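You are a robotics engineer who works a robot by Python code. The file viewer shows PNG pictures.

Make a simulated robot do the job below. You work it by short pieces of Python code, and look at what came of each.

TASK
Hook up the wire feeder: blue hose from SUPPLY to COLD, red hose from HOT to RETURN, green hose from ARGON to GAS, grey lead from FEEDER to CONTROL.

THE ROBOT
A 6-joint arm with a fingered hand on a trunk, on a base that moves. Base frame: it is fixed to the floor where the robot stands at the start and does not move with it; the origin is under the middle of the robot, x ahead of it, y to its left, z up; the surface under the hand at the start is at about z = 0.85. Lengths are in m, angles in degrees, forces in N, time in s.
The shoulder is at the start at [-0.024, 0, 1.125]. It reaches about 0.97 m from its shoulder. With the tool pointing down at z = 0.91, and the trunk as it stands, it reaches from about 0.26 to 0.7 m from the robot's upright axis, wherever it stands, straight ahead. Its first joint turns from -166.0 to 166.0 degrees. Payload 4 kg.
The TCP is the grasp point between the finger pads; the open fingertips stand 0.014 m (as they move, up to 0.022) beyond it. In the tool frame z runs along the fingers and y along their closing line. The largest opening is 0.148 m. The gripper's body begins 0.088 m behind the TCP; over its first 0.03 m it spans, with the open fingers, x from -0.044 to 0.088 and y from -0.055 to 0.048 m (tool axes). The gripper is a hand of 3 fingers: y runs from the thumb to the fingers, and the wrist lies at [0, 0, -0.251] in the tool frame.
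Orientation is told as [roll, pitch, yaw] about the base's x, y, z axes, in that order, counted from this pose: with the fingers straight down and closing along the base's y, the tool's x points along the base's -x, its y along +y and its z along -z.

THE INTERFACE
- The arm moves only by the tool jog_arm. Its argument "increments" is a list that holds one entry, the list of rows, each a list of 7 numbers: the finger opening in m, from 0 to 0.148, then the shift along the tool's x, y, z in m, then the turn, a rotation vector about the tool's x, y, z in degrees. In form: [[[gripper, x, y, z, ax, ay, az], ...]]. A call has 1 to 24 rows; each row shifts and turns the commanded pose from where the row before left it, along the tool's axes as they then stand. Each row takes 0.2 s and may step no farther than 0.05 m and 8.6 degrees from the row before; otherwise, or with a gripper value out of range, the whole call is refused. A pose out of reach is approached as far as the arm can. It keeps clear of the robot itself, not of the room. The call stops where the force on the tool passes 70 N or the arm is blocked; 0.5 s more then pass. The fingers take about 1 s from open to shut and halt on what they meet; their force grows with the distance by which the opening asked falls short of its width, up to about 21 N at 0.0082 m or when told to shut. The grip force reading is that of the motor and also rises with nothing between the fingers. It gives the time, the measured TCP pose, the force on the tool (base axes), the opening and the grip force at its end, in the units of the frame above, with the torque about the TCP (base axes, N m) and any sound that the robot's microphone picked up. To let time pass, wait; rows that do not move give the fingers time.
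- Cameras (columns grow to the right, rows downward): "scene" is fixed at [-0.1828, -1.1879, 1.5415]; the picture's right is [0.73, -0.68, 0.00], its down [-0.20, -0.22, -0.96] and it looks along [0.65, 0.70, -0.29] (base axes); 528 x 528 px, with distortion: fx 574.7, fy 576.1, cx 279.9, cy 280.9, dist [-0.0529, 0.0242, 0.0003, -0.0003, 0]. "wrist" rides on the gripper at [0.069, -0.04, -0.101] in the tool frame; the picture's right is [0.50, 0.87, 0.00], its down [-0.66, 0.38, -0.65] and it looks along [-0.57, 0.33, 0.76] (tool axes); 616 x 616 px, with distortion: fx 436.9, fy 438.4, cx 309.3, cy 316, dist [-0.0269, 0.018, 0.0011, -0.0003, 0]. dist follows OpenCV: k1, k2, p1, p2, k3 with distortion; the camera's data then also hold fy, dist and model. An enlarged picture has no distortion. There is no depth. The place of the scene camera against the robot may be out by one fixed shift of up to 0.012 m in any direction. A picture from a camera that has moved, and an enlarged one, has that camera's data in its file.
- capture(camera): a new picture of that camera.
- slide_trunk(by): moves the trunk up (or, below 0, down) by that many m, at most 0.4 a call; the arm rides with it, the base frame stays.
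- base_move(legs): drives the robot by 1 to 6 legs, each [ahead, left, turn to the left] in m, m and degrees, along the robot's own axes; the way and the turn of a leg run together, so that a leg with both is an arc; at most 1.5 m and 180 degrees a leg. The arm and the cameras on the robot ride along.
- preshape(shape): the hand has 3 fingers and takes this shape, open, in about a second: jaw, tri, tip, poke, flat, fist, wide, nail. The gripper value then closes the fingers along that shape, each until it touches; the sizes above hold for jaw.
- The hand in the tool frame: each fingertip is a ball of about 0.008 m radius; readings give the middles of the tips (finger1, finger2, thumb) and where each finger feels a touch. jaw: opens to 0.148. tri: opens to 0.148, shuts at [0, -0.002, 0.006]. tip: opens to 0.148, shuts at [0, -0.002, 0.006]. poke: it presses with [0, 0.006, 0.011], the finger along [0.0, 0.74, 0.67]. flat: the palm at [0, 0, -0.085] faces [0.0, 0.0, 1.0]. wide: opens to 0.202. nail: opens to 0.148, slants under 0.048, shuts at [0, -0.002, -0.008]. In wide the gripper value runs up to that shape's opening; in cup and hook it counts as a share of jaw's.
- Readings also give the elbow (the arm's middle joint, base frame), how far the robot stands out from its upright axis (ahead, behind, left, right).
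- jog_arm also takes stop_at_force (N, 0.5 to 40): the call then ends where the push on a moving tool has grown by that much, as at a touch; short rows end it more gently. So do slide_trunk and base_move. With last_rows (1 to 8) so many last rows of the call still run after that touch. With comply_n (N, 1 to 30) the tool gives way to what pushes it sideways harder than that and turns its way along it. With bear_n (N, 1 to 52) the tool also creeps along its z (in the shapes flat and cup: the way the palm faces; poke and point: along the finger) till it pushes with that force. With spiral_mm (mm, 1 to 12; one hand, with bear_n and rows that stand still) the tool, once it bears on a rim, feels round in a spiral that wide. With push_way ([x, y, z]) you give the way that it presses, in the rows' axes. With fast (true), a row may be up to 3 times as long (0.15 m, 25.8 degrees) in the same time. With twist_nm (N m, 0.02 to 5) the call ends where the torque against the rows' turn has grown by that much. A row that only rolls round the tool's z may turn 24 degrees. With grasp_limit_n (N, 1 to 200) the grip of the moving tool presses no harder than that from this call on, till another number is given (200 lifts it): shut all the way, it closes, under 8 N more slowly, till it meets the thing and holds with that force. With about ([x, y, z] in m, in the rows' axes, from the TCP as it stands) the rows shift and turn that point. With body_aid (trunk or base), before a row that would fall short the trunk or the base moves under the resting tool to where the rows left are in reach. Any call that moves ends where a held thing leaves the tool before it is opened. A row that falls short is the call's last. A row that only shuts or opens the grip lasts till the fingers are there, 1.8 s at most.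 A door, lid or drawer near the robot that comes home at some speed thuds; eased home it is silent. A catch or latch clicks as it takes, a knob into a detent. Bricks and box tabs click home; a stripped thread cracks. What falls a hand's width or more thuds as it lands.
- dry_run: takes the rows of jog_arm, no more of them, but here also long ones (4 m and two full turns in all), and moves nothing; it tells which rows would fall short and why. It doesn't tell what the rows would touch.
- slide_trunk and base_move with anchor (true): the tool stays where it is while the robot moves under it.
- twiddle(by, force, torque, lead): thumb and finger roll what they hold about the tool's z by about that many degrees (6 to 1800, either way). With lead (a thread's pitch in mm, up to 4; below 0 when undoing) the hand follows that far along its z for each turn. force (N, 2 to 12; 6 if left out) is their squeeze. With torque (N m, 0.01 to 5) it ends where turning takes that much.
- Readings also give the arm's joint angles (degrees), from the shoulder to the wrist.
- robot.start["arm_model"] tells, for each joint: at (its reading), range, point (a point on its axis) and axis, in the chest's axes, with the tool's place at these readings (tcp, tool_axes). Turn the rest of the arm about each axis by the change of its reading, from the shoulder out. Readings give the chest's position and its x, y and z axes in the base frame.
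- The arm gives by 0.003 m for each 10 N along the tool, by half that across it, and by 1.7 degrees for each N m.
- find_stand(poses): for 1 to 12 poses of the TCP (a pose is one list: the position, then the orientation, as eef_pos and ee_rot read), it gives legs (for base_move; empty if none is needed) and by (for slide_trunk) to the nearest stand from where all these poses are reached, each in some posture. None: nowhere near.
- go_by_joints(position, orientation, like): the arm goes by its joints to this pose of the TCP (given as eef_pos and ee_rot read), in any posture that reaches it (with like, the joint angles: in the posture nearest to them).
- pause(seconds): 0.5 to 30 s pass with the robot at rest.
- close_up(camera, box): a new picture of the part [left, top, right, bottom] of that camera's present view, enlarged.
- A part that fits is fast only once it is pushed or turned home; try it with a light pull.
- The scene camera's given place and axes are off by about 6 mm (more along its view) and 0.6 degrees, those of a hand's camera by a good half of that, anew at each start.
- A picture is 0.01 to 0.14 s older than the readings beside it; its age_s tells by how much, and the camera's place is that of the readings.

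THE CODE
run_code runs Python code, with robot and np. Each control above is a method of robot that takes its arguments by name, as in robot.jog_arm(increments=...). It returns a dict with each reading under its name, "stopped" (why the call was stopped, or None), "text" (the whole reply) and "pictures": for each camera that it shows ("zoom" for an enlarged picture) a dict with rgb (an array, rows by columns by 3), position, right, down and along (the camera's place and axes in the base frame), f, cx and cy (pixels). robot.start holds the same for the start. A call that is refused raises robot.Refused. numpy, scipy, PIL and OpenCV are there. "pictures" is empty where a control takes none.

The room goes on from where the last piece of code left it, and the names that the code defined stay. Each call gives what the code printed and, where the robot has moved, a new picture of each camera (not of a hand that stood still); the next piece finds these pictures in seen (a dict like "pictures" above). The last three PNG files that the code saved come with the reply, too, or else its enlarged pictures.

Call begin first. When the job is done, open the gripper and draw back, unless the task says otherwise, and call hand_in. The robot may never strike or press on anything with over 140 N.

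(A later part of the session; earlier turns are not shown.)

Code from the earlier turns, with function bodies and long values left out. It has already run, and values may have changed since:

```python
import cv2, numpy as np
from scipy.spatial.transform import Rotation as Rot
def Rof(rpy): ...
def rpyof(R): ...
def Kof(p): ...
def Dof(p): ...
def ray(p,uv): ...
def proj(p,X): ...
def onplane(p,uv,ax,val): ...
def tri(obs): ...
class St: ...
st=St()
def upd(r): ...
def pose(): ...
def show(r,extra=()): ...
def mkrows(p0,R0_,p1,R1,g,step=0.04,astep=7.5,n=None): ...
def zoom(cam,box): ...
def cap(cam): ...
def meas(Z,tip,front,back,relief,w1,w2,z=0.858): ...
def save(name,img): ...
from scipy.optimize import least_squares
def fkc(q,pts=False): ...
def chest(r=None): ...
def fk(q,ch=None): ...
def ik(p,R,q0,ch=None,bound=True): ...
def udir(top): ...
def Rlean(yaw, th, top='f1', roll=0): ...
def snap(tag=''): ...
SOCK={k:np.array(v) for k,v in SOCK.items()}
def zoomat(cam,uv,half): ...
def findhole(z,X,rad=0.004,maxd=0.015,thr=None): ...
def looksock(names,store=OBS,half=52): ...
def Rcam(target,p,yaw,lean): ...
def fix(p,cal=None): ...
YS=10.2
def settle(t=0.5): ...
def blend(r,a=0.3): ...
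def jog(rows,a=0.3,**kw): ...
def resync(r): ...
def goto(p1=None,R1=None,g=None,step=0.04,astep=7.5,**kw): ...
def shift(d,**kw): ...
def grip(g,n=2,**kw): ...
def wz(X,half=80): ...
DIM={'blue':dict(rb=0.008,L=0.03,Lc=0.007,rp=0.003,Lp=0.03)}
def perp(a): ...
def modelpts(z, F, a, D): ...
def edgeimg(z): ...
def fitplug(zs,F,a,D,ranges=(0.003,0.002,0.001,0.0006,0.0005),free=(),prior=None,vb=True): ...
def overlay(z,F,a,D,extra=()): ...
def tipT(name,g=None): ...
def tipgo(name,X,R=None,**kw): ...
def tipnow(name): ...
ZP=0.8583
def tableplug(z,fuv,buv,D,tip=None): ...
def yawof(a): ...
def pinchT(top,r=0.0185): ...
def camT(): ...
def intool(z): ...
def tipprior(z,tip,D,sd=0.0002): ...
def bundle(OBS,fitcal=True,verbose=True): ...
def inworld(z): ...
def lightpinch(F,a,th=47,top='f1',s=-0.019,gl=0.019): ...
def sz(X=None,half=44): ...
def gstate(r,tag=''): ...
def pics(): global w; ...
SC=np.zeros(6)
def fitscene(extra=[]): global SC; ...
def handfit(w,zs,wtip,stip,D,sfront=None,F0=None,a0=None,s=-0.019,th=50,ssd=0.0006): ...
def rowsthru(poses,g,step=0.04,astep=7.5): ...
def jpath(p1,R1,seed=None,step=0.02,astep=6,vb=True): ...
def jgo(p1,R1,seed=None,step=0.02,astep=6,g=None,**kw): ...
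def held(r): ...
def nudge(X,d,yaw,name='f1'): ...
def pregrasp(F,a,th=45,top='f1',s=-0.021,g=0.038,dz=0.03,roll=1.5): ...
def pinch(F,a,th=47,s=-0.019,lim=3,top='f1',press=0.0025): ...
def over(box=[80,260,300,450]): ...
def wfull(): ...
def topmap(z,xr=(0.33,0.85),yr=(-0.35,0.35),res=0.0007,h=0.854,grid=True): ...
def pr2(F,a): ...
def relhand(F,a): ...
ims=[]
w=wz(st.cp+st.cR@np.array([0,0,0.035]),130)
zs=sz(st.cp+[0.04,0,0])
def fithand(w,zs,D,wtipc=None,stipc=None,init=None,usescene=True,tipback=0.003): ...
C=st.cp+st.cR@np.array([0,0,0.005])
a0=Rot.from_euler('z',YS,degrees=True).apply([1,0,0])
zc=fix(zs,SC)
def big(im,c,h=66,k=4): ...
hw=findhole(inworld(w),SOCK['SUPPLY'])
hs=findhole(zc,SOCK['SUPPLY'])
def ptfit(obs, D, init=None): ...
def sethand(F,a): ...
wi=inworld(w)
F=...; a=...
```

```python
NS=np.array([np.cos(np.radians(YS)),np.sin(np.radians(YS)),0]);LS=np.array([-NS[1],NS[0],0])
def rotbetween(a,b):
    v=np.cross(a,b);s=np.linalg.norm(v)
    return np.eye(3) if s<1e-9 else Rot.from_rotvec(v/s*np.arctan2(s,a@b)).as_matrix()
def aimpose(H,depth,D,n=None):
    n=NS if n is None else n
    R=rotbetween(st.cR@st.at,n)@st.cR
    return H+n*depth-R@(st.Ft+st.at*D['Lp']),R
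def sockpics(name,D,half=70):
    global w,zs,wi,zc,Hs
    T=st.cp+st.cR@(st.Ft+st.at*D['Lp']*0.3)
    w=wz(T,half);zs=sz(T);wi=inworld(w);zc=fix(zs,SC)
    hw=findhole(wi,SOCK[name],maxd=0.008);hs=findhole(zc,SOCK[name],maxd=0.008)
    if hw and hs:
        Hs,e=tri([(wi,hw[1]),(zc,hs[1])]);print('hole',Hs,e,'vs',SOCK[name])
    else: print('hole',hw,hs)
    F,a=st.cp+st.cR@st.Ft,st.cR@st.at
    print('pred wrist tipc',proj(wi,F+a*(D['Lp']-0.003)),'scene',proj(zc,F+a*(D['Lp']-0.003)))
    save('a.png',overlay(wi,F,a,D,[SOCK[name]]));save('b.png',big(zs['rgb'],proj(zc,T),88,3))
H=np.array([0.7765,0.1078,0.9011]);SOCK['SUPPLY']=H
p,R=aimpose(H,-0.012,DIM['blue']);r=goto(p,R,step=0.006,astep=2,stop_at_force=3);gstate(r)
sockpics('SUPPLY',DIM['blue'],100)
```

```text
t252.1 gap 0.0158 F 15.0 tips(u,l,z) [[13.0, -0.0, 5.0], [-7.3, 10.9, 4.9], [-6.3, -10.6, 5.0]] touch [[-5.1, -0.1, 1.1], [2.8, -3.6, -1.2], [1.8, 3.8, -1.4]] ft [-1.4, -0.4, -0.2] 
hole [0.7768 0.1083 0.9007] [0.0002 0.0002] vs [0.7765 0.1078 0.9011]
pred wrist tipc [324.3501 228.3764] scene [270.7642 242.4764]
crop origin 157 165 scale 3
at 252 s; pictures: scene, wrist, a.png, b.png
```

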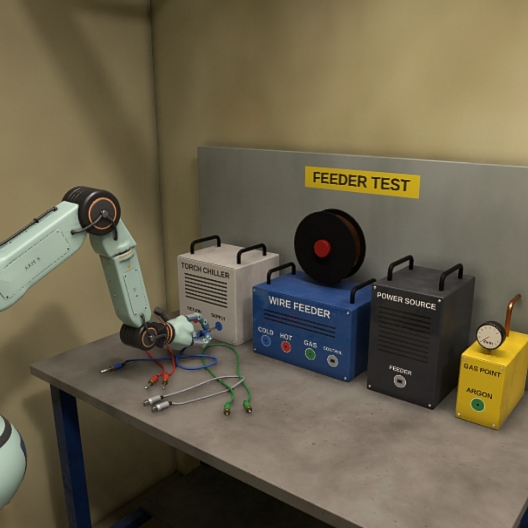

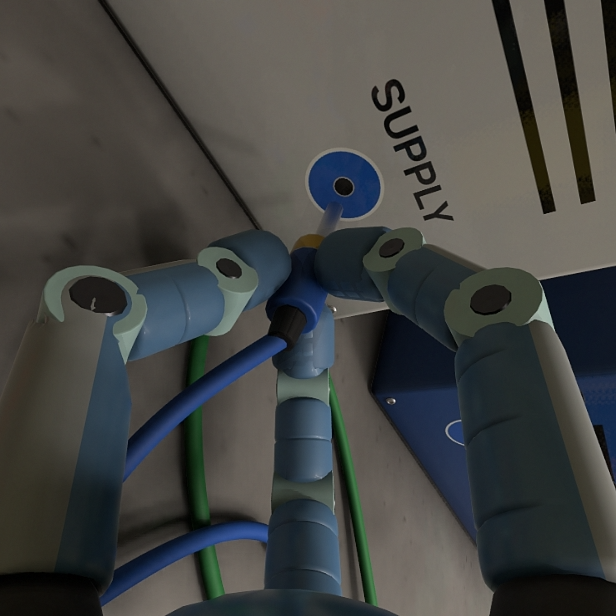

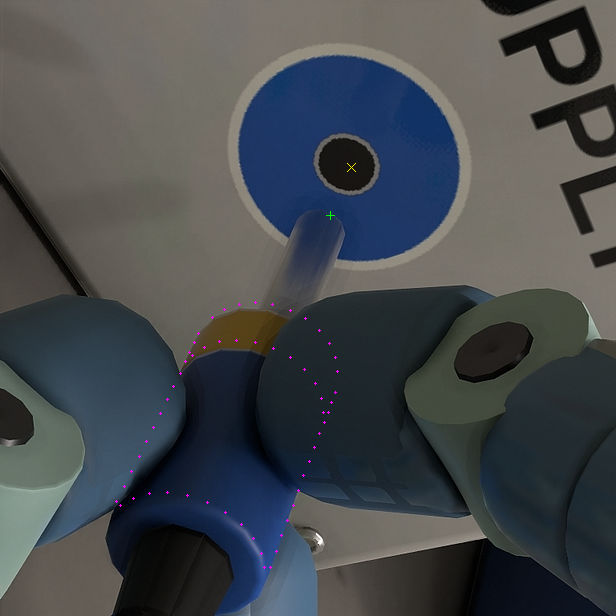

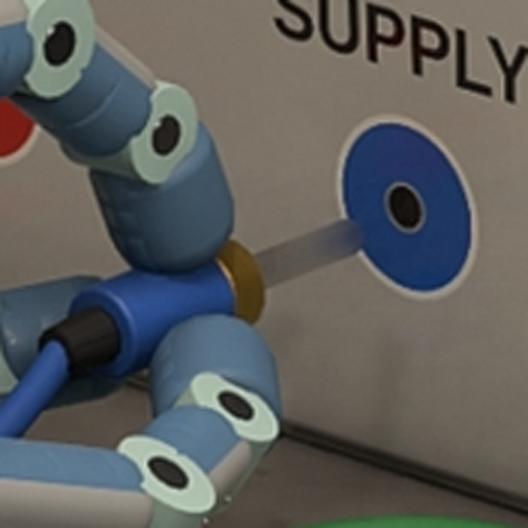

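```python
D=DIM['blue']
F,a=ptfit([(wi,0.027,(319,233),0.0002),(wi,-0.03,(190,562),0.0005),(zc,0.027,(272.7,244),0.0005),(zc,-0.03,(189.3,273.7),0.0007)],D)
sethand(F,a)
def offs(P,H): d=P-H;return np.array([d@NS,d@LS,d[2]])*1000
print('tip offs',offs(F+a*0.03,Hs))
def insert(H,D,d0,d1,fmax,step=0.002,**kw):
    p,R=aimpose(H,d0,D);goto(p,R,step=0.004,astep=2,a=0)
    p0=st.cp.copy()
    r=shift(NS*(d1-d0),step=step,stop_at_force=fmax,a=0.0,**kw);gstate(r)
    print('tip depth/lat/up',offs(st.cp+st.cR@(st.Ft+st.at*D['Lp']),H),'force n,l,z',np.round([np.array(r['ft_force'])@NS,np.array(r['ft_force'])@LS,r['ft_force'][2]],1),r.get('sound'))
    return r
r=insert(Hs,D,-0.005,0.012,4)
sockpics('SUPPLY',D,100)
```

```text
F [0.7352 0.1    0.901 ] tip [0.7648 0.1053 0.9001] yaw 10.2 pitch -1.8 [ 0.3  0.3  0.8 -1.4 -1.3  0.4  0.7  1.3]
centroid s -16.7, axis offset lat 0.2 up 0.2 mm, lean 75.0 side 3.1
tip offs [-12.417   -0.8026  -0.5815]
 t255.5 gap 0.0157 F 17.9 tips(u,l,z) [[12.8, -0.8, 3.3], [-7.1, 11.4, 4.5], [-6.3, -10.6, 5.0]] touch [[-5.1, 0.8, 3.2], [1.4, -3.4, -0.2], [2.1, 3.8, -0.8]] ft [-2.6, 0.2, -0.1] 
tip depth/lat/up [12. -0.  0.] force n,l,z [-2.5  0.7 -0.1] None
hole None (np.float64(0.004635377789211011), array([252.8217, 254.8329]), np.float64(0.016449522013521428))
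pred wrist tipc [322.6354 230.3679] scene [267.5527 240.9831]
crop origin 154 163 scale 3
at 256 s; pictures: scene, wrist, a.png, b.png
```

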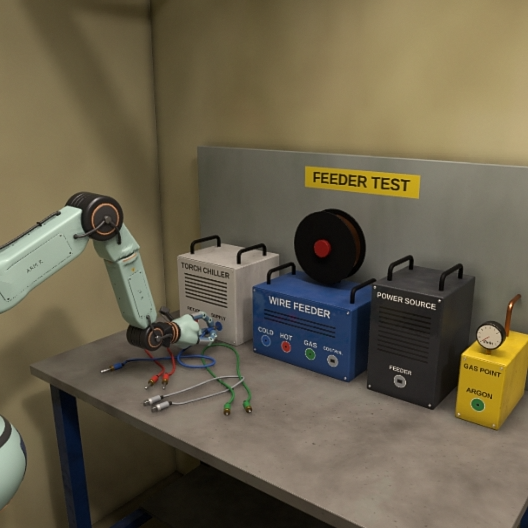

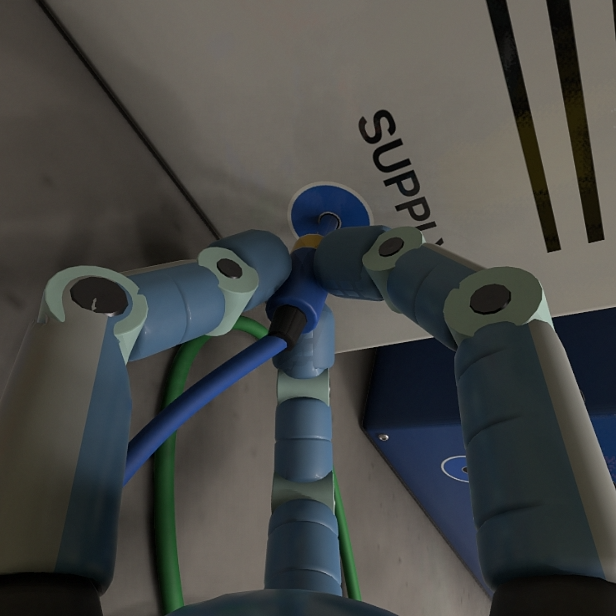

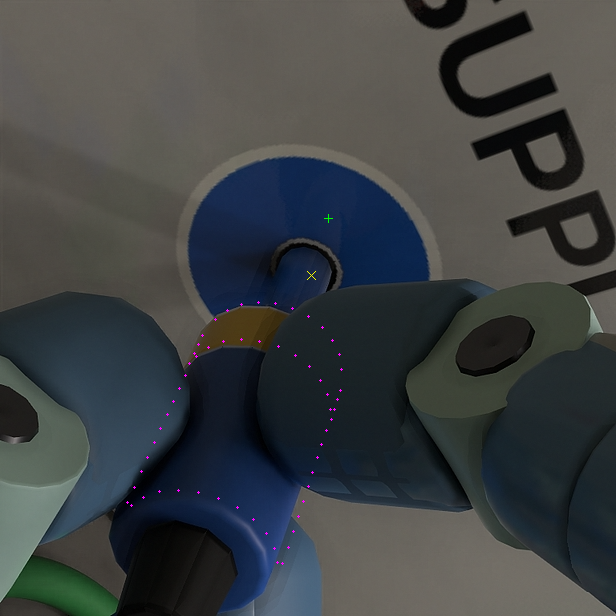

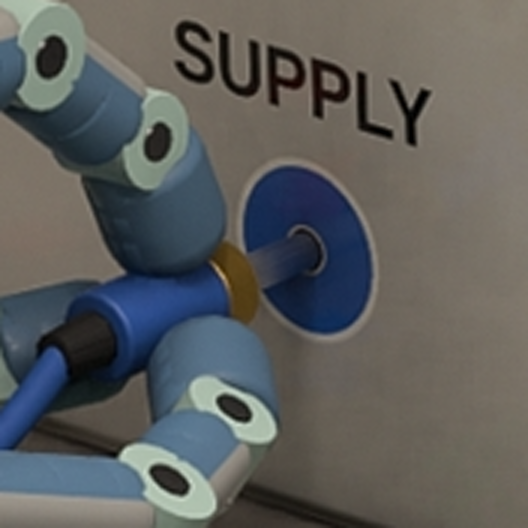

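```python
def depth(H,D): return offs(st.cp+st.cR@(st.Ft+st.at*D['Lp']),H)
def fn(r): f=np.array(r['ft_force']);return np.round([f@NS,f@LS,f[2]],1)
def extra(r): return [l for l in r['text'].split('\n') if any(k in l for k in('sound','click','heard','thud','crack'))]
H=Hs.copy()
for i in range(10):
    r=shift(NS*0.0025,step=0.00125,stop_at_force=12,a=0);print(depth(H,D).round(1),'meas',offs(np.array(r['eef_pos'])+st.cR@(st.Ft+st.at*0.03),H).round(1),fn(r),r['gripper_force'],extra(r))
    if r['stopped'] or fn(r)[0]<-14:break
gstate(r)
sockpics('SUPPLY',D,100)
```

```text
[14.5 -0.   0. ] meas [12.8  0.   0.6] [-5.1  1.2  0.4] 20.5 []
[17. -0.  0.] meas [15.8  0.6  0.1] [-3.1  0.5  1.3] 20.5 []
[19.5 -0.   0. ] meas [16.8  0.7 -1.1] [-3.2 -0.9  1. ] 21.2 []
[22. -0.  0.] meas [18.5 -0.3 -1. ] [-5.9  0.7  0.3] 21.8 []
[24.5 -0.   0. ] meas [21.2  0.4  0.9] [-10.4  -0.1   1.8] 20.8 []
[27. -0.  0.] meas [21.4 -0.5 -1. ] [-12.    0.7   1. ] 20.6 []
[29.5 -0.   0. ] meas [25.1  0.1 -0.8] [-10.    0.7   1.7] 20.9 []
[32. -0.  0.] meas [28.2 -1.6 -1.8] [-9.8  0.5  1.1] 20.7 []
[34.5 -0.   0. ] meas [29.7 -0.1 -0.2] [-11.2   0.1   1.3] 20.9 []
[37. -0.  0.] meas [32.  -1.5 -0.1] [-11.1   0.3   1.5] 21.2 ['heard: snap']
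 t264.5 gap 0.0174 F 21.2 tips(u,l,z) [[12.8, -0.8, 3.3], [-7.1, 11.4, 4.5], [-6.6, -11.1, 4.4]] touch [[-4.7, 0.6, 2.1], [2.3, -3.8, -0.1], [1.9, 4.1, -0.8]] ft [-11.0, -1.7, 1.5] 
hole None None
pred wrist tipc [319.406 255.09 ] scene [271.001  244.3956]
crop origin 158 166 scale 3
at 265 s; pictures: scene, wrist, a.png, b.png
```

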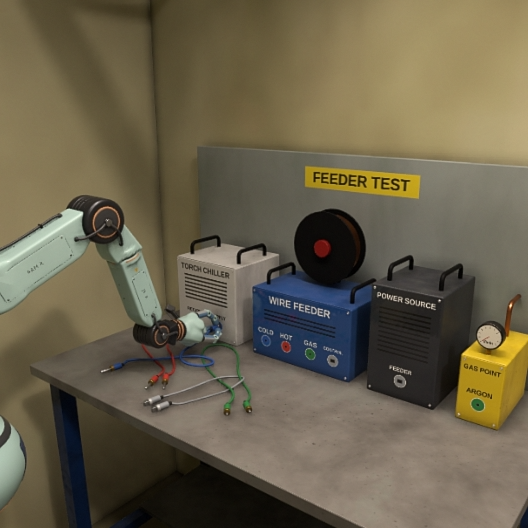

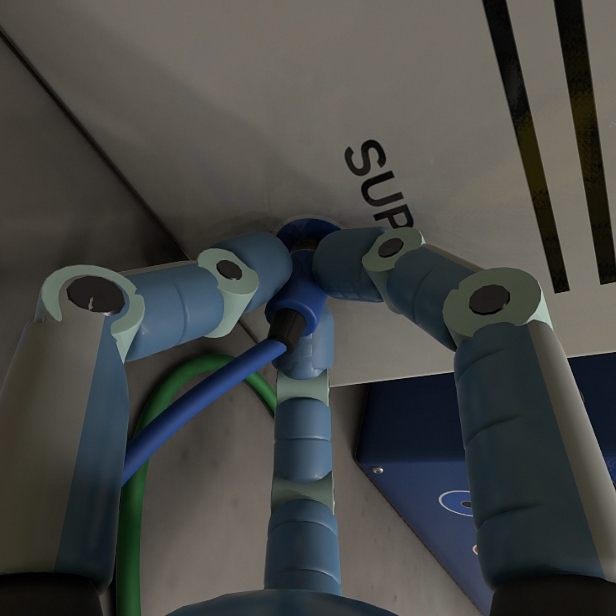

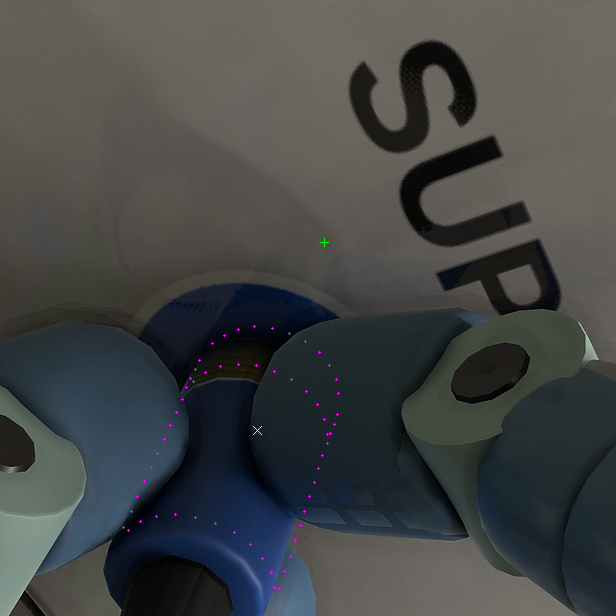

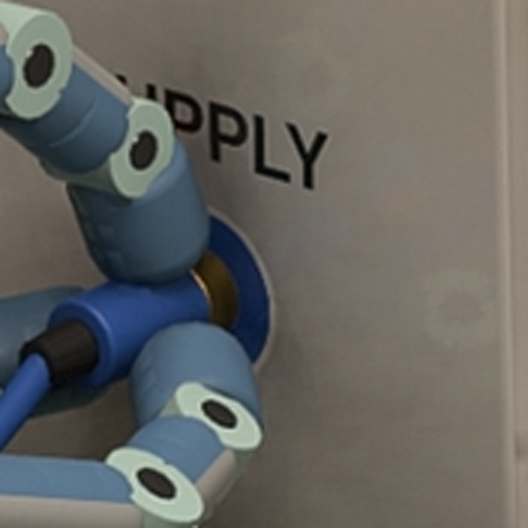

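```python
def meas(r,H,D): return offs(np.array(r['eef_pos'])+st.cR@(st.Ft+st.at*D['Lp']),H).round(1)
r=shift(NS*0.002,step=0.001,stop_at_force=10,a=0);print(depth(H,D).round(1),meas(r,H,D),fn(r),extra(r))
for i in range(5):
    r=shift(-NS*0.002,step=0.001,a=0);print(depth(H,D).round(1),meas(r,H,D),fn(r),extra(r))
    if fn(r)[0]>2.5:break
r=shift(NS*0.001,step=0.001,a=0);print(fn(r))
r=grip(0.036,3);gstate(r)
st.cp=0.5*(st.cp+np.array(r['eef_pos']))
zs=sz(H);save('a.png',big(zs['rgb'],proj(fix(zs,SC),H),88,3))
r=shift(-NS*0.012+[0,0,0.004],step=0.004,stop_at_force=3);gstate(r)
```

```text
[32.2 -1.9 -0.3] [32.2 -1.9 -0.3] [-13.8   0.1   2.1] []
[30.2 -1.9 -0.3] [32.1 -1.9 -0.3] [-11.7   0.7   1.7] []
[28.2 -1.9 -0.3] [31.9 -1.9 -0.4] [-7.5  2.   2.1] []
[26.2 -1.9 -0.3] [31.7 -2.  -0.4] [-3.   0.8  1.9] []
[24.2 -1.9 -0.3] [29.  -1.1 -1.3] [ 2.2 -0.1  1.7] []
[28.8 -0.8 -1.4] [28.8 -0.8 -1.4] [5.2 1.2 3.2] []
[ 3.4 -0.3  1.3]
 t272.4 gap 0.0357 F 0.0 tips(u,l,z) [[25.1, -0.2, 6.6], [-13.2, 22.4, 6.0], [-12.9, -22.2, 5.9]] touch [None, None, None] ft [0.5, 0.9, 0.0] 
crop origin 155 164 scale 3
 t273.7 gap 0.0357 F 0.2 tips(u,l,z) [[25.1, -0.2, 6.6], [-13.2, 22.4, 6.0], [-12.9, -22.2, 5.9]] touch [None, None, None] ft [0.0, 1.0, 0.9]
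at 274 s; pictures: scene, wrist, a.png
```

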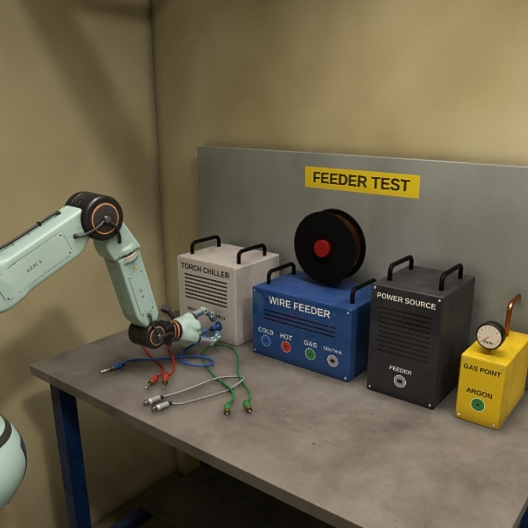

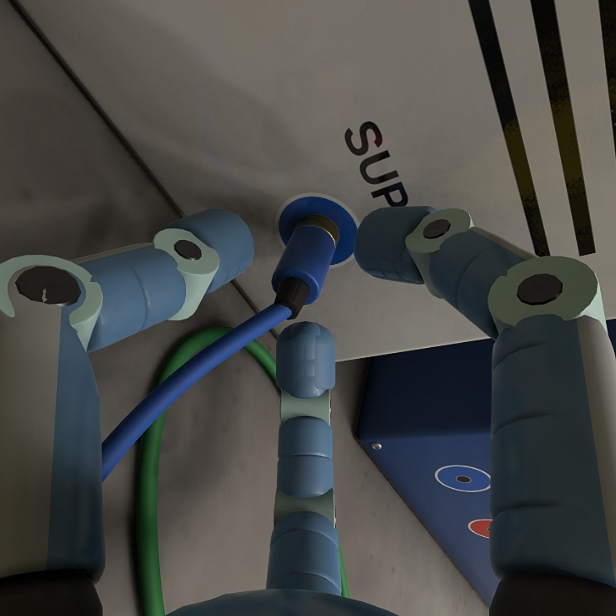

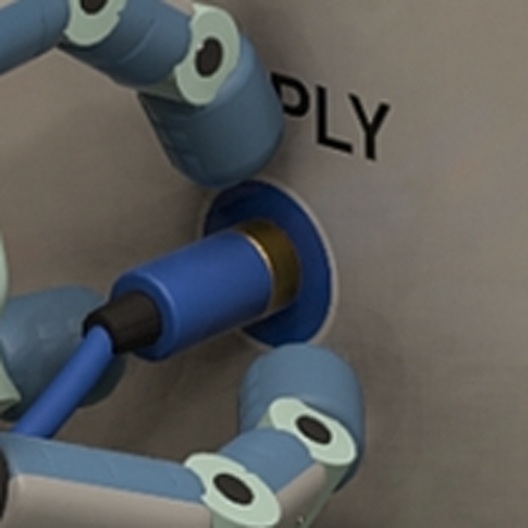

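```python
resync(settle())
r=shift([0,0,0.05],step=0.01,stop_at_force=3);gstate(r)
r=jgo([0.62,0.10,1.02],Rlean(13,22),[-12,20,0,100,0,25,60],step=0.03,astep=7,g=0.148)
r=goto([0.50,0.06,1.08],Rof([0,12,-30]));show(r,['joint angles'])
wf=wfull();save('a.png',topmap(wf,(0.35,0.82),(-0.2,0.35),0.0006));save('b.png',over())
```

```text
t276.6 gap 0.0357 F 0.0 tips(u,l,z) [[25.1, -0.2, 6.6], [-13.2, 22.4, 6.0], [-12.9, -22.2, 5.9]] touch [None, None, None] ft [-1.3, -0.4, 0.3] 
q [ -7.   43.1   0.  109.9  -6.7 -55.4  60.8] -> [-10.9  19.    0.  103.2  -1.1  28.4  58.4] err 0.0 dev 0.040 n 10
eef_pos=[0.4997, 0.0594, 1.0776] | ee_rot=[0.2, 11.9, -29.9] | ft_force=[0.1, 0.0, -0.7] | wrist_torque=[0.01, 0.0, -0.02] | finger_gap=0.1476 | gripper_force=0.1 | stopped=None | joint angles=[-5.3, 15.0, 0.0, 96.0, 6.6, 71.1, -57.5]
at 283 s; pictures: scene, wrist, a.png, b.png
```

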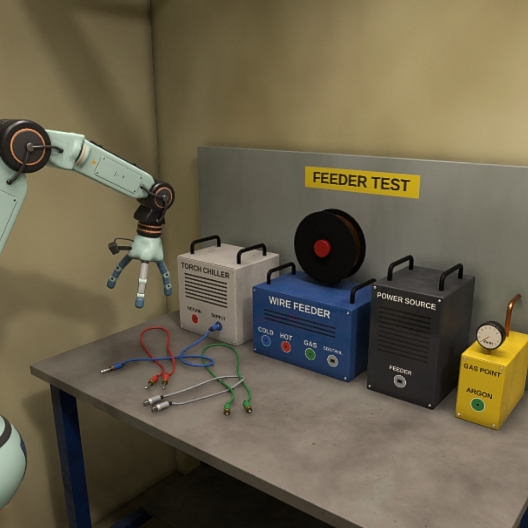

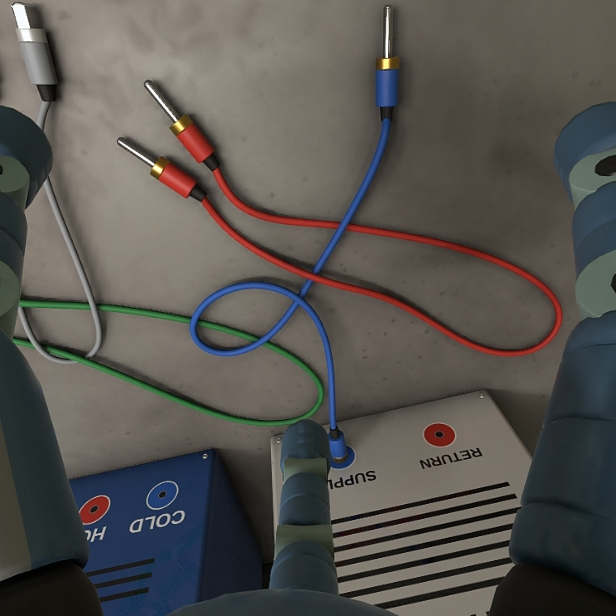

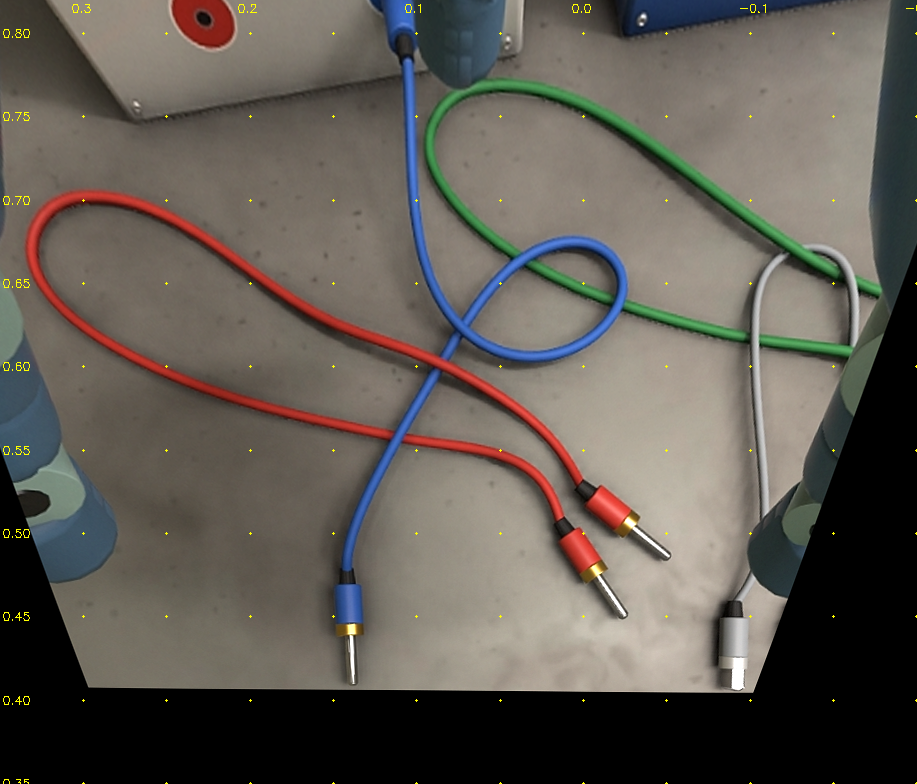

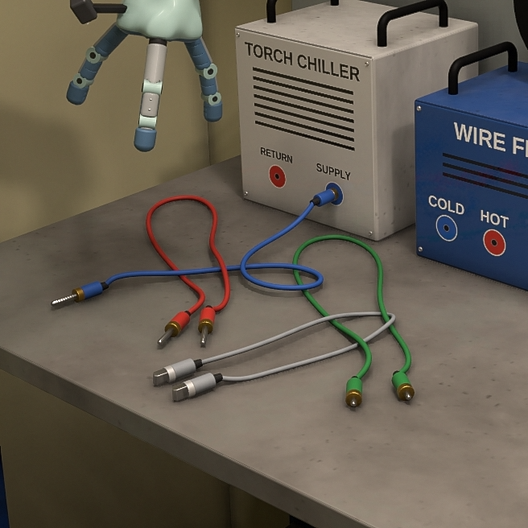

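```python
DIM['red']=dict(DIM['blue'])
r=goto([0.50,-0.02,0.97],Rlean(180,15));show(r,['joint angles'])
w=wz([0.49,-0.02,0.858],120)
```

```text
eef_pos=[0.5006, -0.0204, 0.9709] | ee_rot=[7.9, 12.8, 31.1] | ft_force=[-0.2, -0.1, 0.5] | wrist_torque=[0.01, 0.01, -0.01] | finger_gap=0.1476 | gripper_force=0.1 | stopped=None | joint angles=[1.3, 26.0, 0.0, 98.7, 0.0, 62.7, -121.6]
at 285 s; pictures: scene, wrist, 447_zoom.png
```

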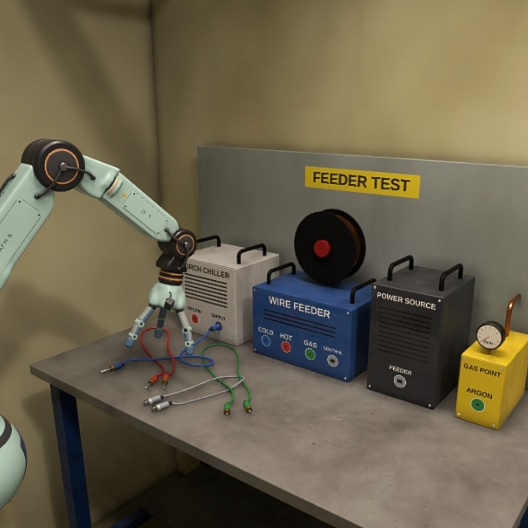

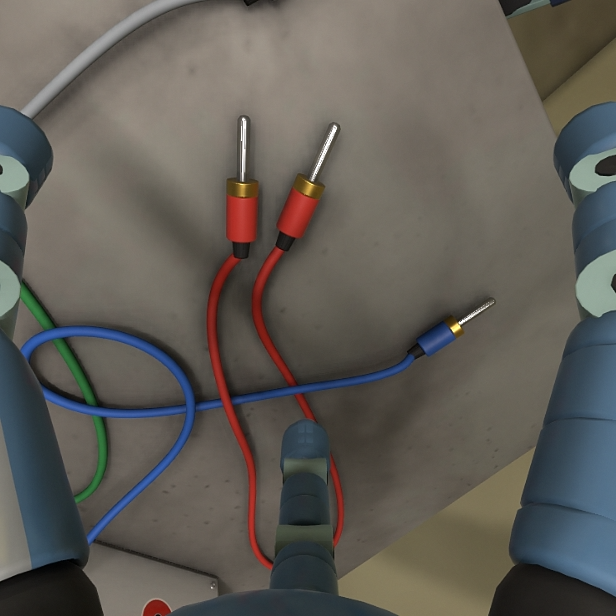

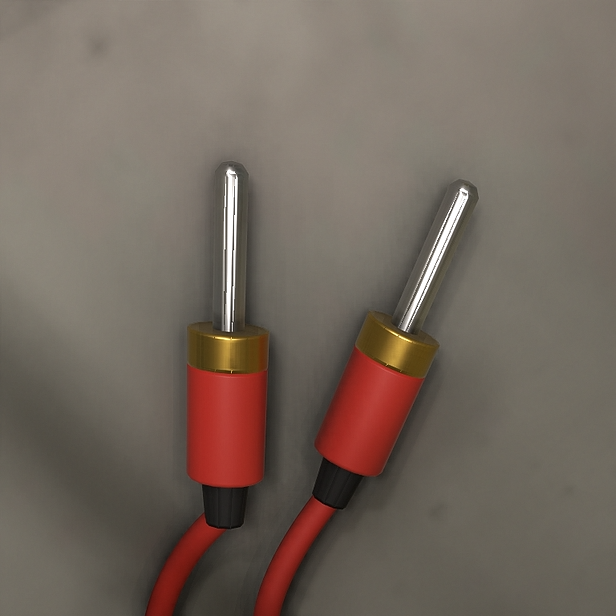

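```python
wi=inworld(w)
F2,a2=tableplug(wi,(229,333),(226,477),DIM['red'],tip=(232,162))
F1,a1=tableplug(wi,(404,332),(348,463),DIM['red'],tip=(467,181))
X=(F1+F2)/2+(a1+a2)/2*0.001;print(X)
def nudge(X,path,yaw,name='f1',tilt=-20):
    R=Rlean(yaw,tilt,name)
    if st.g<0.14:grip(0.148,3)
    tipgo(name,[X[0],X[1],max(0.93,tipnow(name)[2]-0.02)],R);tipgo(name,[X[0],X[1],0.88])
    r=tipgo(name,[X[0],X[1],0.861],step=0.004,stop_at_force=3)
    if r['stopped']:print('early touch',tipnow(name));shift([0,0,0.002])
    for d in path:
        d=np.array([d[0],d[1],0]);r=shift(d,step=0.004);show(r)
    shift(-d/np.linalg.norm(d)*0.004);shift([0,0,0.05],step=0.02)
side=np.array([-a2[1],a2[0],0])
nudge(X,[side*0.006-a2*0.012,side*0.032],200)
r=goto([0.52,-0.04,0.94],Rof([0,0,50]),g=0.06);show(r,['joint angles'])
w=wz([0.53,-0.04,0.858],140)
```

```text
F [ 0.5045 -0.0265  0.8569] yaw -128.0 pitch -5.9 inl 61/70 {}
F [ 0.475  -0.0048  0.8543] yaw -146.8 pitch -1.5 inl 62/70 {}
[ 0.489  -0.0163  0.8555]
eef_pos=[0.5723, 0.014, 0.8956] | ee_rot=[-10.4, -17.1, 51.6] | ft_force=[-0.1, 0.3, -0.1] | wrist_torque=[0.0, 0.0, 0.0] | finger_gap=0.1476 | gripper_force=0.1 | stopped=None
eef_pos=[0.5971, -0.0047, 0.8958] | ee_rot=[-10.3, -17.1, 51.6] | ft_force=[-0.2, -0.6, 0.2] | wrist_torque=[-0.01, 0.04, -0.01] | finger_gap=0.1476 | gripper_force=0.0 | stopped=None
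eef_pos=[0.5204, -0.0427, 0.9402] | ee_rot=[0.1, -0.2, 50.0] | ft_force=[-0.5, -0.1, 0.5] | wrist_torque=[0.04, 0.0, 0.01] | finger_gap=0.0941 | gripper_force=0.1 | stopped=None | joint angles=[3.9, 22.8, 0.0, 109.1, 1.1, 40.4, -144.8]
at 296 s; pictures: scene, wrist, 458_zoom.png
```

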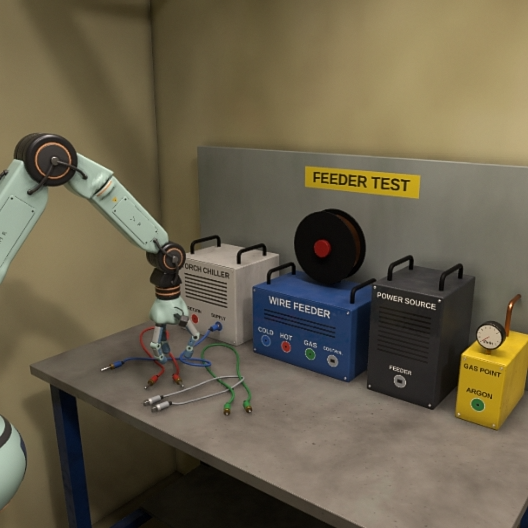

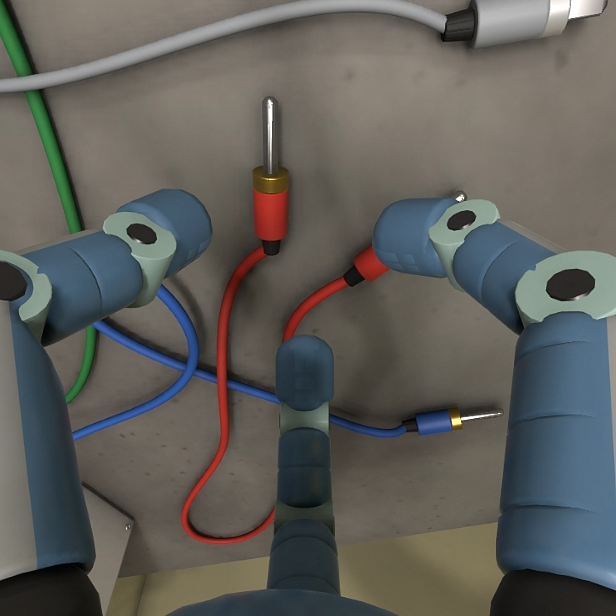

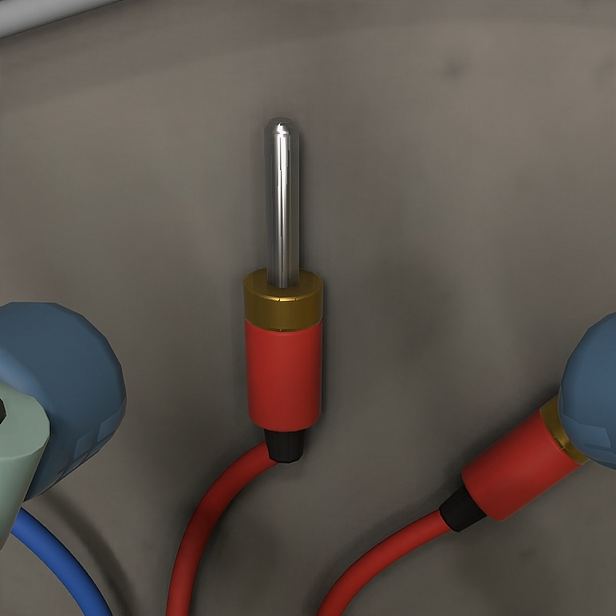

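```python
F2,a2=tableplug(inworld(w),(283,284),(285,420),DIM['red'],tip=(282,118))
def preA(F,a,sign,g=0.04,dz=0.02,s=-0.015):
    # sign +1: tool x along the plug heading
    st.top='thumb';yaw=yawof(a)+(180 if sign>0 else 0);R=Rof([0,0,yaw]);P=F+a*s;P[2]=ZP
    st.gp=P-R@np.array([0,-0.0045,0.006]);st.gR=R
    return st.gp+[0,0,dz],R
p,R=preA(F2,a2,-1,dz=0.06)
r=jgo(p,R,[0,25,0,105,0,40,15],step=0.03,astep=8,g=0.04);show(r,['joint angles'])
r=goto(st.gp+[0,0,0.018]);r=settle()
w=wz(F2-0.015*a2,120)
wi=inworld(w);Fn,an,_=fitplug([wi],F2,a2,DIM['red'],ranges=(0.004,0.003,0.002,0.001,0.0006),prior=lambda F,a:[(F[2]-ZP)/0.001,a[2]/0.02])
save('a.png',overlay(wi,Fn,an,DIM['red']))
```

```text
F [ 0.5353 -0.0445  0.8519] yaw -103.2 pitch -3.7 inl 54/70 {}
q [   3.8   22.9    0.   109.1    0.9   40.5 -144.5] -> [  2.5  27.    0.  104.7   0.5  40.7  10.4] err 0.0 dev 0.001 n 20
eef_pos=[0.5428, -0.0309, 0.9252] | ee_rot=[0.2, 0.2, -102.9] | ft_force=[-0.1, 0.5, -0.4] | wrist_torque=[0.02, -0.04, 0.02] | finger_gap=0.0399 | gripper_force=0.1 | stopped=None | joint angles=[2.4, 26.8, 0.0, 105.0, 0.7, 40.4, 10.0]
F [ 0.535  -0.0444  0.8582] yaw -103.8 pitch -5.4 inl 22/31 {}
at 307 s; pictures: scene, wrist, a.png
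```

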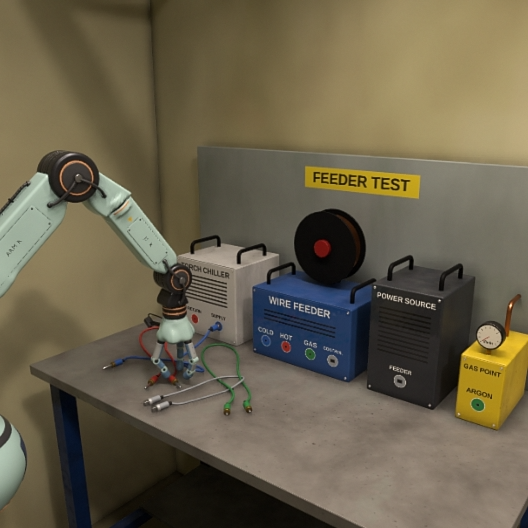

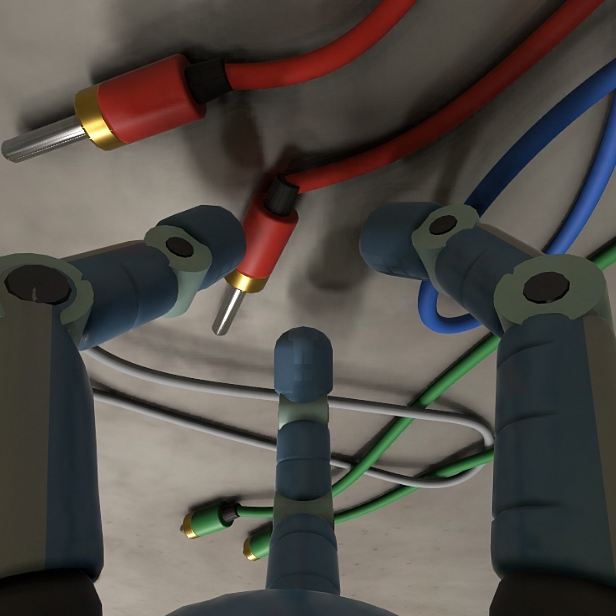

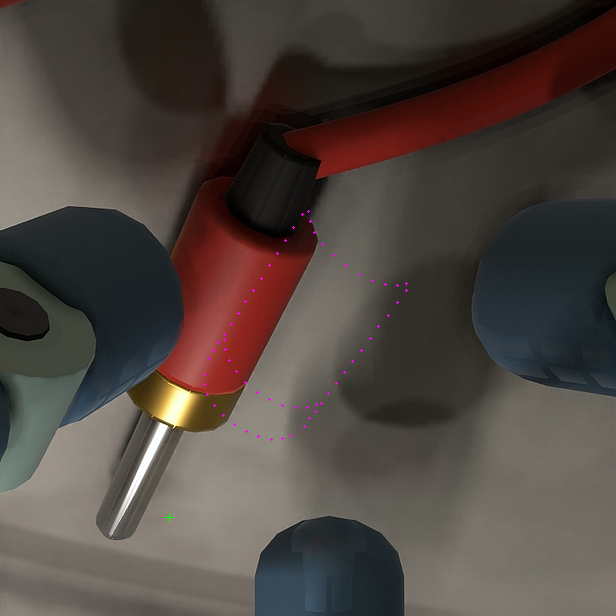

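```python
def tablepts(z,D,tipc,front,back):
    # points on the axis, plug flat on the bench
    P=[onplane(z,u,2,ZP) for u in (tipc,front,back)];a=P[0]-P[2];a/=np.linalg.norm(a)
    F=(P[0]-a*(D['Lp']-0.003)+P[1]+P[2]+a*D['L'])/3
    print('F',F,'yaw %.1f'%yawof(a),'len',np.linalg.norm(P[0]-P[2]).round(4),np.linalg.norm(P[1]-P[2]).round(4));return F,a
F2,a2=tablepts(wi,DIM['red'],(118,522),(176,402),(259,220))
Fn,an,Dn=fitplug([wi],F2,a2,DIM['red'],ranges=(0.0015,0.001,0.0006),prior=lambda F,a:[(F[2]-ZP)/0.0003,a[2]/0.005],free=('rb','L'))
p,R=preA(F2,a2,-1,dz=0.012);r=goto(p,R)
w=wz(F2-0.015*a2,120);wi=inworld(w)
save('a.png',overlay(wi,F2,a2,DIM['red']))
```

```text
F [ 0.5246 -0.0478  0.8583] yaw -99.1 len 0.0565 0.031
F [ 0.5244 -0.0468  0.8583] yaw -99.1 pitch -0.1 inl 54/59 {'rb': np.float64(0.008), 'L': np.float64(0.0296)}
at 308 s; pictures: scene, wrist, a.png
```

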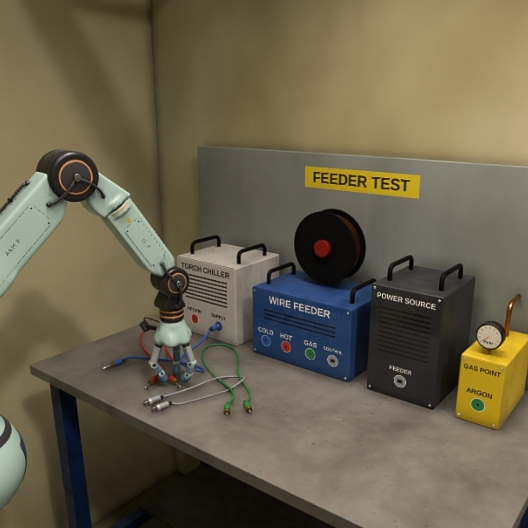

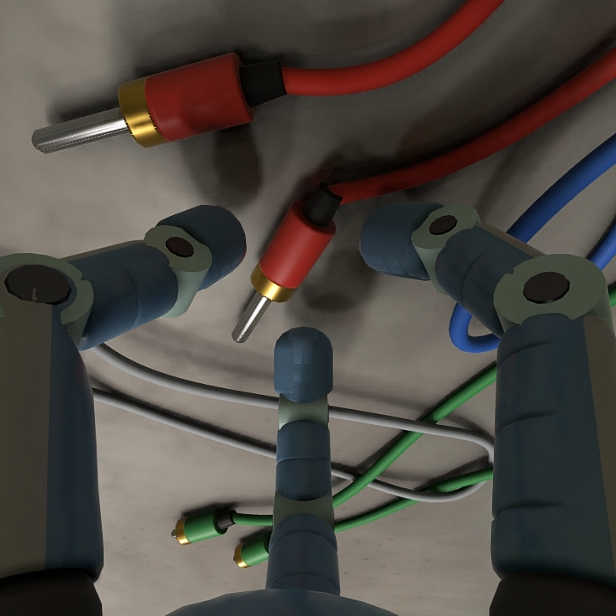

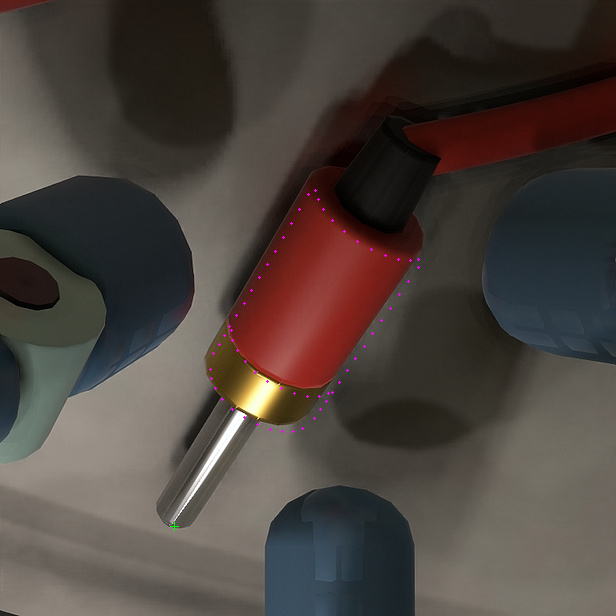

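```python
def graspA(lim=10):
    r=goto(st.gp+[0,0,0.006],g=0.032,step=0.004,stop_at_force=3)
    r=shift([0,0,-0.009],step=0.0015,stop_at_force=2.5);gstate(r);print('touch at',(st.cp-st.gp)*1000)
    r=grip(0.0,1,grasp_limit_n=4);r=settle();gstate(r)
    r=shift([0,0,0.005],step=0.002,grasp_limit_n=lim);gstate(r)
    r=shift([0,0,0.005],step=0.001);gstate(r)
    return r
r=graspA()
w=wz(st.cp+st.cR@np.array([0,0,0.01]),120);save('a.png',w['rgb'])
if held(r): r=shift([0,0,0.035],step=0.005);gstate(r)
if held(r): r=goto([0.475,0.05,0.915],Rof([0,0,-125]),step=0.01,astep=3);gstate(r)
save('b.png',over())
```

```text
STOPPED stopped in row 6: the force on the tool changed by as much as was asked; the commanded pose now lies on the row's line, as far along as the tool got
 t310.8 gap 0.0322 F 0.0 tips(u,l,z) [[-11.8, 21.1, 6.1], [-11.9, -20.5, 6.0], [23.5, 0.2, 6.7]] touch [None, None, None] ft [0.2, -0.3, 1.0] stopped in row 6: the force on the tool changed by as much as was asked; the commanded pose now lies on the row's line, as far along as the tool got
touch at [-0.6496 -0.8891  0.9   ]
 t312.6 gap 0.0204 F 4.1 tips(u,l,z) [[-9.4, 14.1, 5.3], [-9.9, -15.2, 5.7], [17.9, -0.5, 6.7]] touch [[6.9, 0.3, 0.4], [4.7, 5.1, 0.7], [-4.8, 1.5, 0.3]] ft [-0.6, 0.4, 0.0] 
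 t313.5 gap 0.0194 F 7.0 tips(u,l,z) [[-6.7, 11.8, 5.1], [-9.2, -15.1, 4.4], [17.9, -0.5, 6.7]] touch [[4.3, -1.3, 1.2], [3.6, 3.5, 1.1], [-5.2, 1.9, -0.3]] ft [0.0, 0.2, 0.0] 
 t314.7 gap 0.0202 F 7.1 tips(u,l,z) [[-7.6, 12.9, 5.6], [-9.2, -15.1, 4.4], [17.9, -0.5, 6.7]] touch [[5.9, -1.1, 0.2], [3.8, 5.4, 0.7], [-4.7, 1.2, -0.7]] ft [0.1, 0.2, 0.0] 
 t316.5 gap 0.0186 F 6.9 tips(u,l,z) [[-8.4, 14.1, 5.6], [-9.2, -15.1, 4.4], [17.2, 0.6, 6.0]] touch [[6.0, -2.1, 1.6], [5.2, 4.0, 1.5], [-5.3, -0.1, -0.1]] ft [-0.5, 0.4, 0.3] 
 t319.0 gap 0.0188 F 7.1 tips(u,l,z) [[-7.2, 12.7, 5.7], [-9.2, -15.1, 4.4], [17.2, 0.6, 6.0]] touch [[5.2, -1.0, 1.5], [3.9, 3.9, 2.2], [-5.6, 0.3, 0.5]] ft [0.1, -0.2, 0.3]
at 319 s; pictures: scene, wrist, a.png, b.png
```

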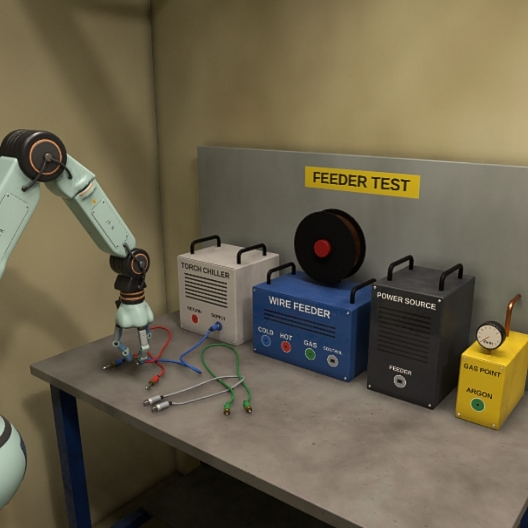

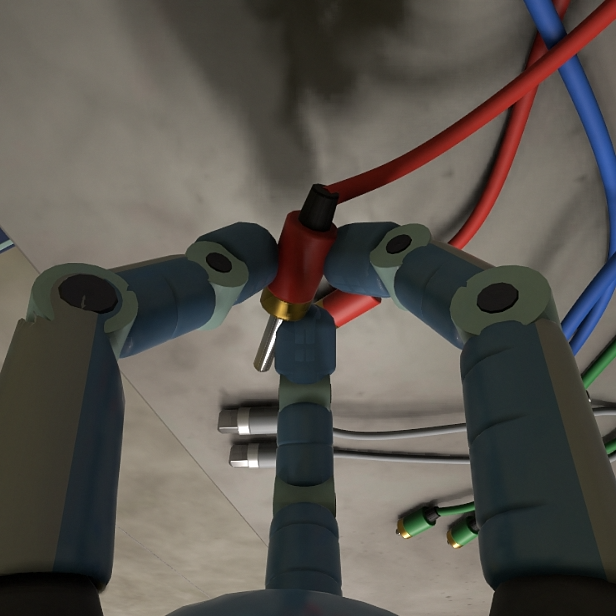

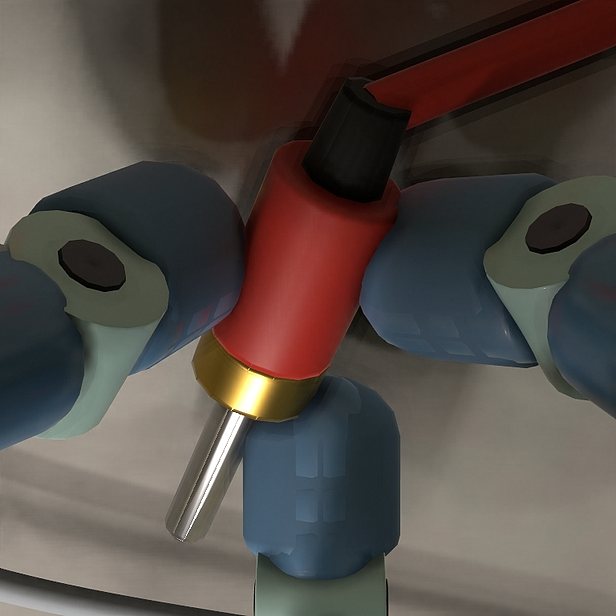

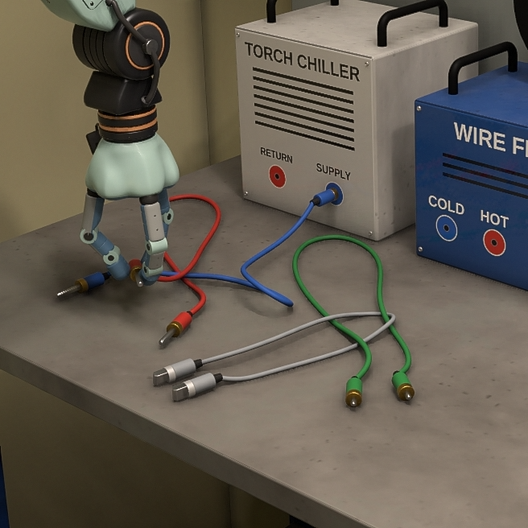

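```python
r=goto([0.445,0.16,0.915],Rof([0,0,-135]),step=0.01,astep=3);gstate(r)
if held(r): r=goto([0.45,0.265,0.91],Rof([0,0,-145]),step=0.01,astep=3);gstate(r)
if held(r):
    r=goto([0.45,0.265,0.872],step=0.006);r=shift([0,0,-0.01],step=0.0015,stop_at_force=2.5);gstate(r)
    r=grip(0.036,3);r=shift([0,0,0.05],step=0.01)
r=goto([0.48,0.10,1.08],Rof([0,12,-30]),g=0.148,grasp_limit_n=200);show(r,['joint angles'])
wf=wfull();save('a.png',topmap(wf,(0.33,0.82),(-0.15,0.40),0.0006));save('b.png',over())
```

```text
t321.8 gap 0.0188 F 7.2 tips(u,l,z) [[-7.2, 12.7, 5.7], [-9.2, -15.1, 4.4], [17.2, 0.6, 6.0]] touch [[5.8, -0.7, 1.4], [3.6, 3.3, 1.2], [-4.4, 0.3, 0.4]] ft [-0.2, 0.4, 0.5] 
 t324.6 gap 0.0188 F 6.2 tips(u,l,z) [[-7.2, 12.7, 5.7], [-9.2, -15.1, 4.4], [17.2, 0.6, 6.0]] touch [[5.2, -0.5, 1.1], [4.6, 3.2, 1.5], [-5.7, 0.3, 0.6]] ft [-0.5, 0.3, -0.9] 
STOPPED stopped in row 7: the force on the tool changed by as much as was asked; the commanded pose now lies on the row's line, as far along as the tool got
 t328.3 gap 0.0175 F 8.3 tips(u,l,z) [[-6.8, 10.6, 4.0], [-9.4, -11.4, 5.1], [17.2, 0.6, 6.0]] touch [[4.5, -3.0, 1.5], [2.9, 2.7, 0.7], [-5.3, 0.5, -0.2]] ft [-1.2, -0.4, -0.4] stopped in row 7: the force on the tool changed by as much as was asked; the commanded pose now lies on the row's line, as far along as the tool got
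eef_pos=[0.4796, 0.0988, 1.0783] | ee_rot=[0.1, 12.0, -30.0] | ft_force=[-0.4, -0.5, 0.5] | wrist_torque=[-0.01, 0.01, -0.01] | finger_gap=0.1479 | gripper_force=0.1 | stopped=None | joint angles=[-10.5, 13.1, 0.0, 99.3, 7.0, 69.3, -52.5]
at 335 s; pictures: scene, wrist, a.png, b.png
```

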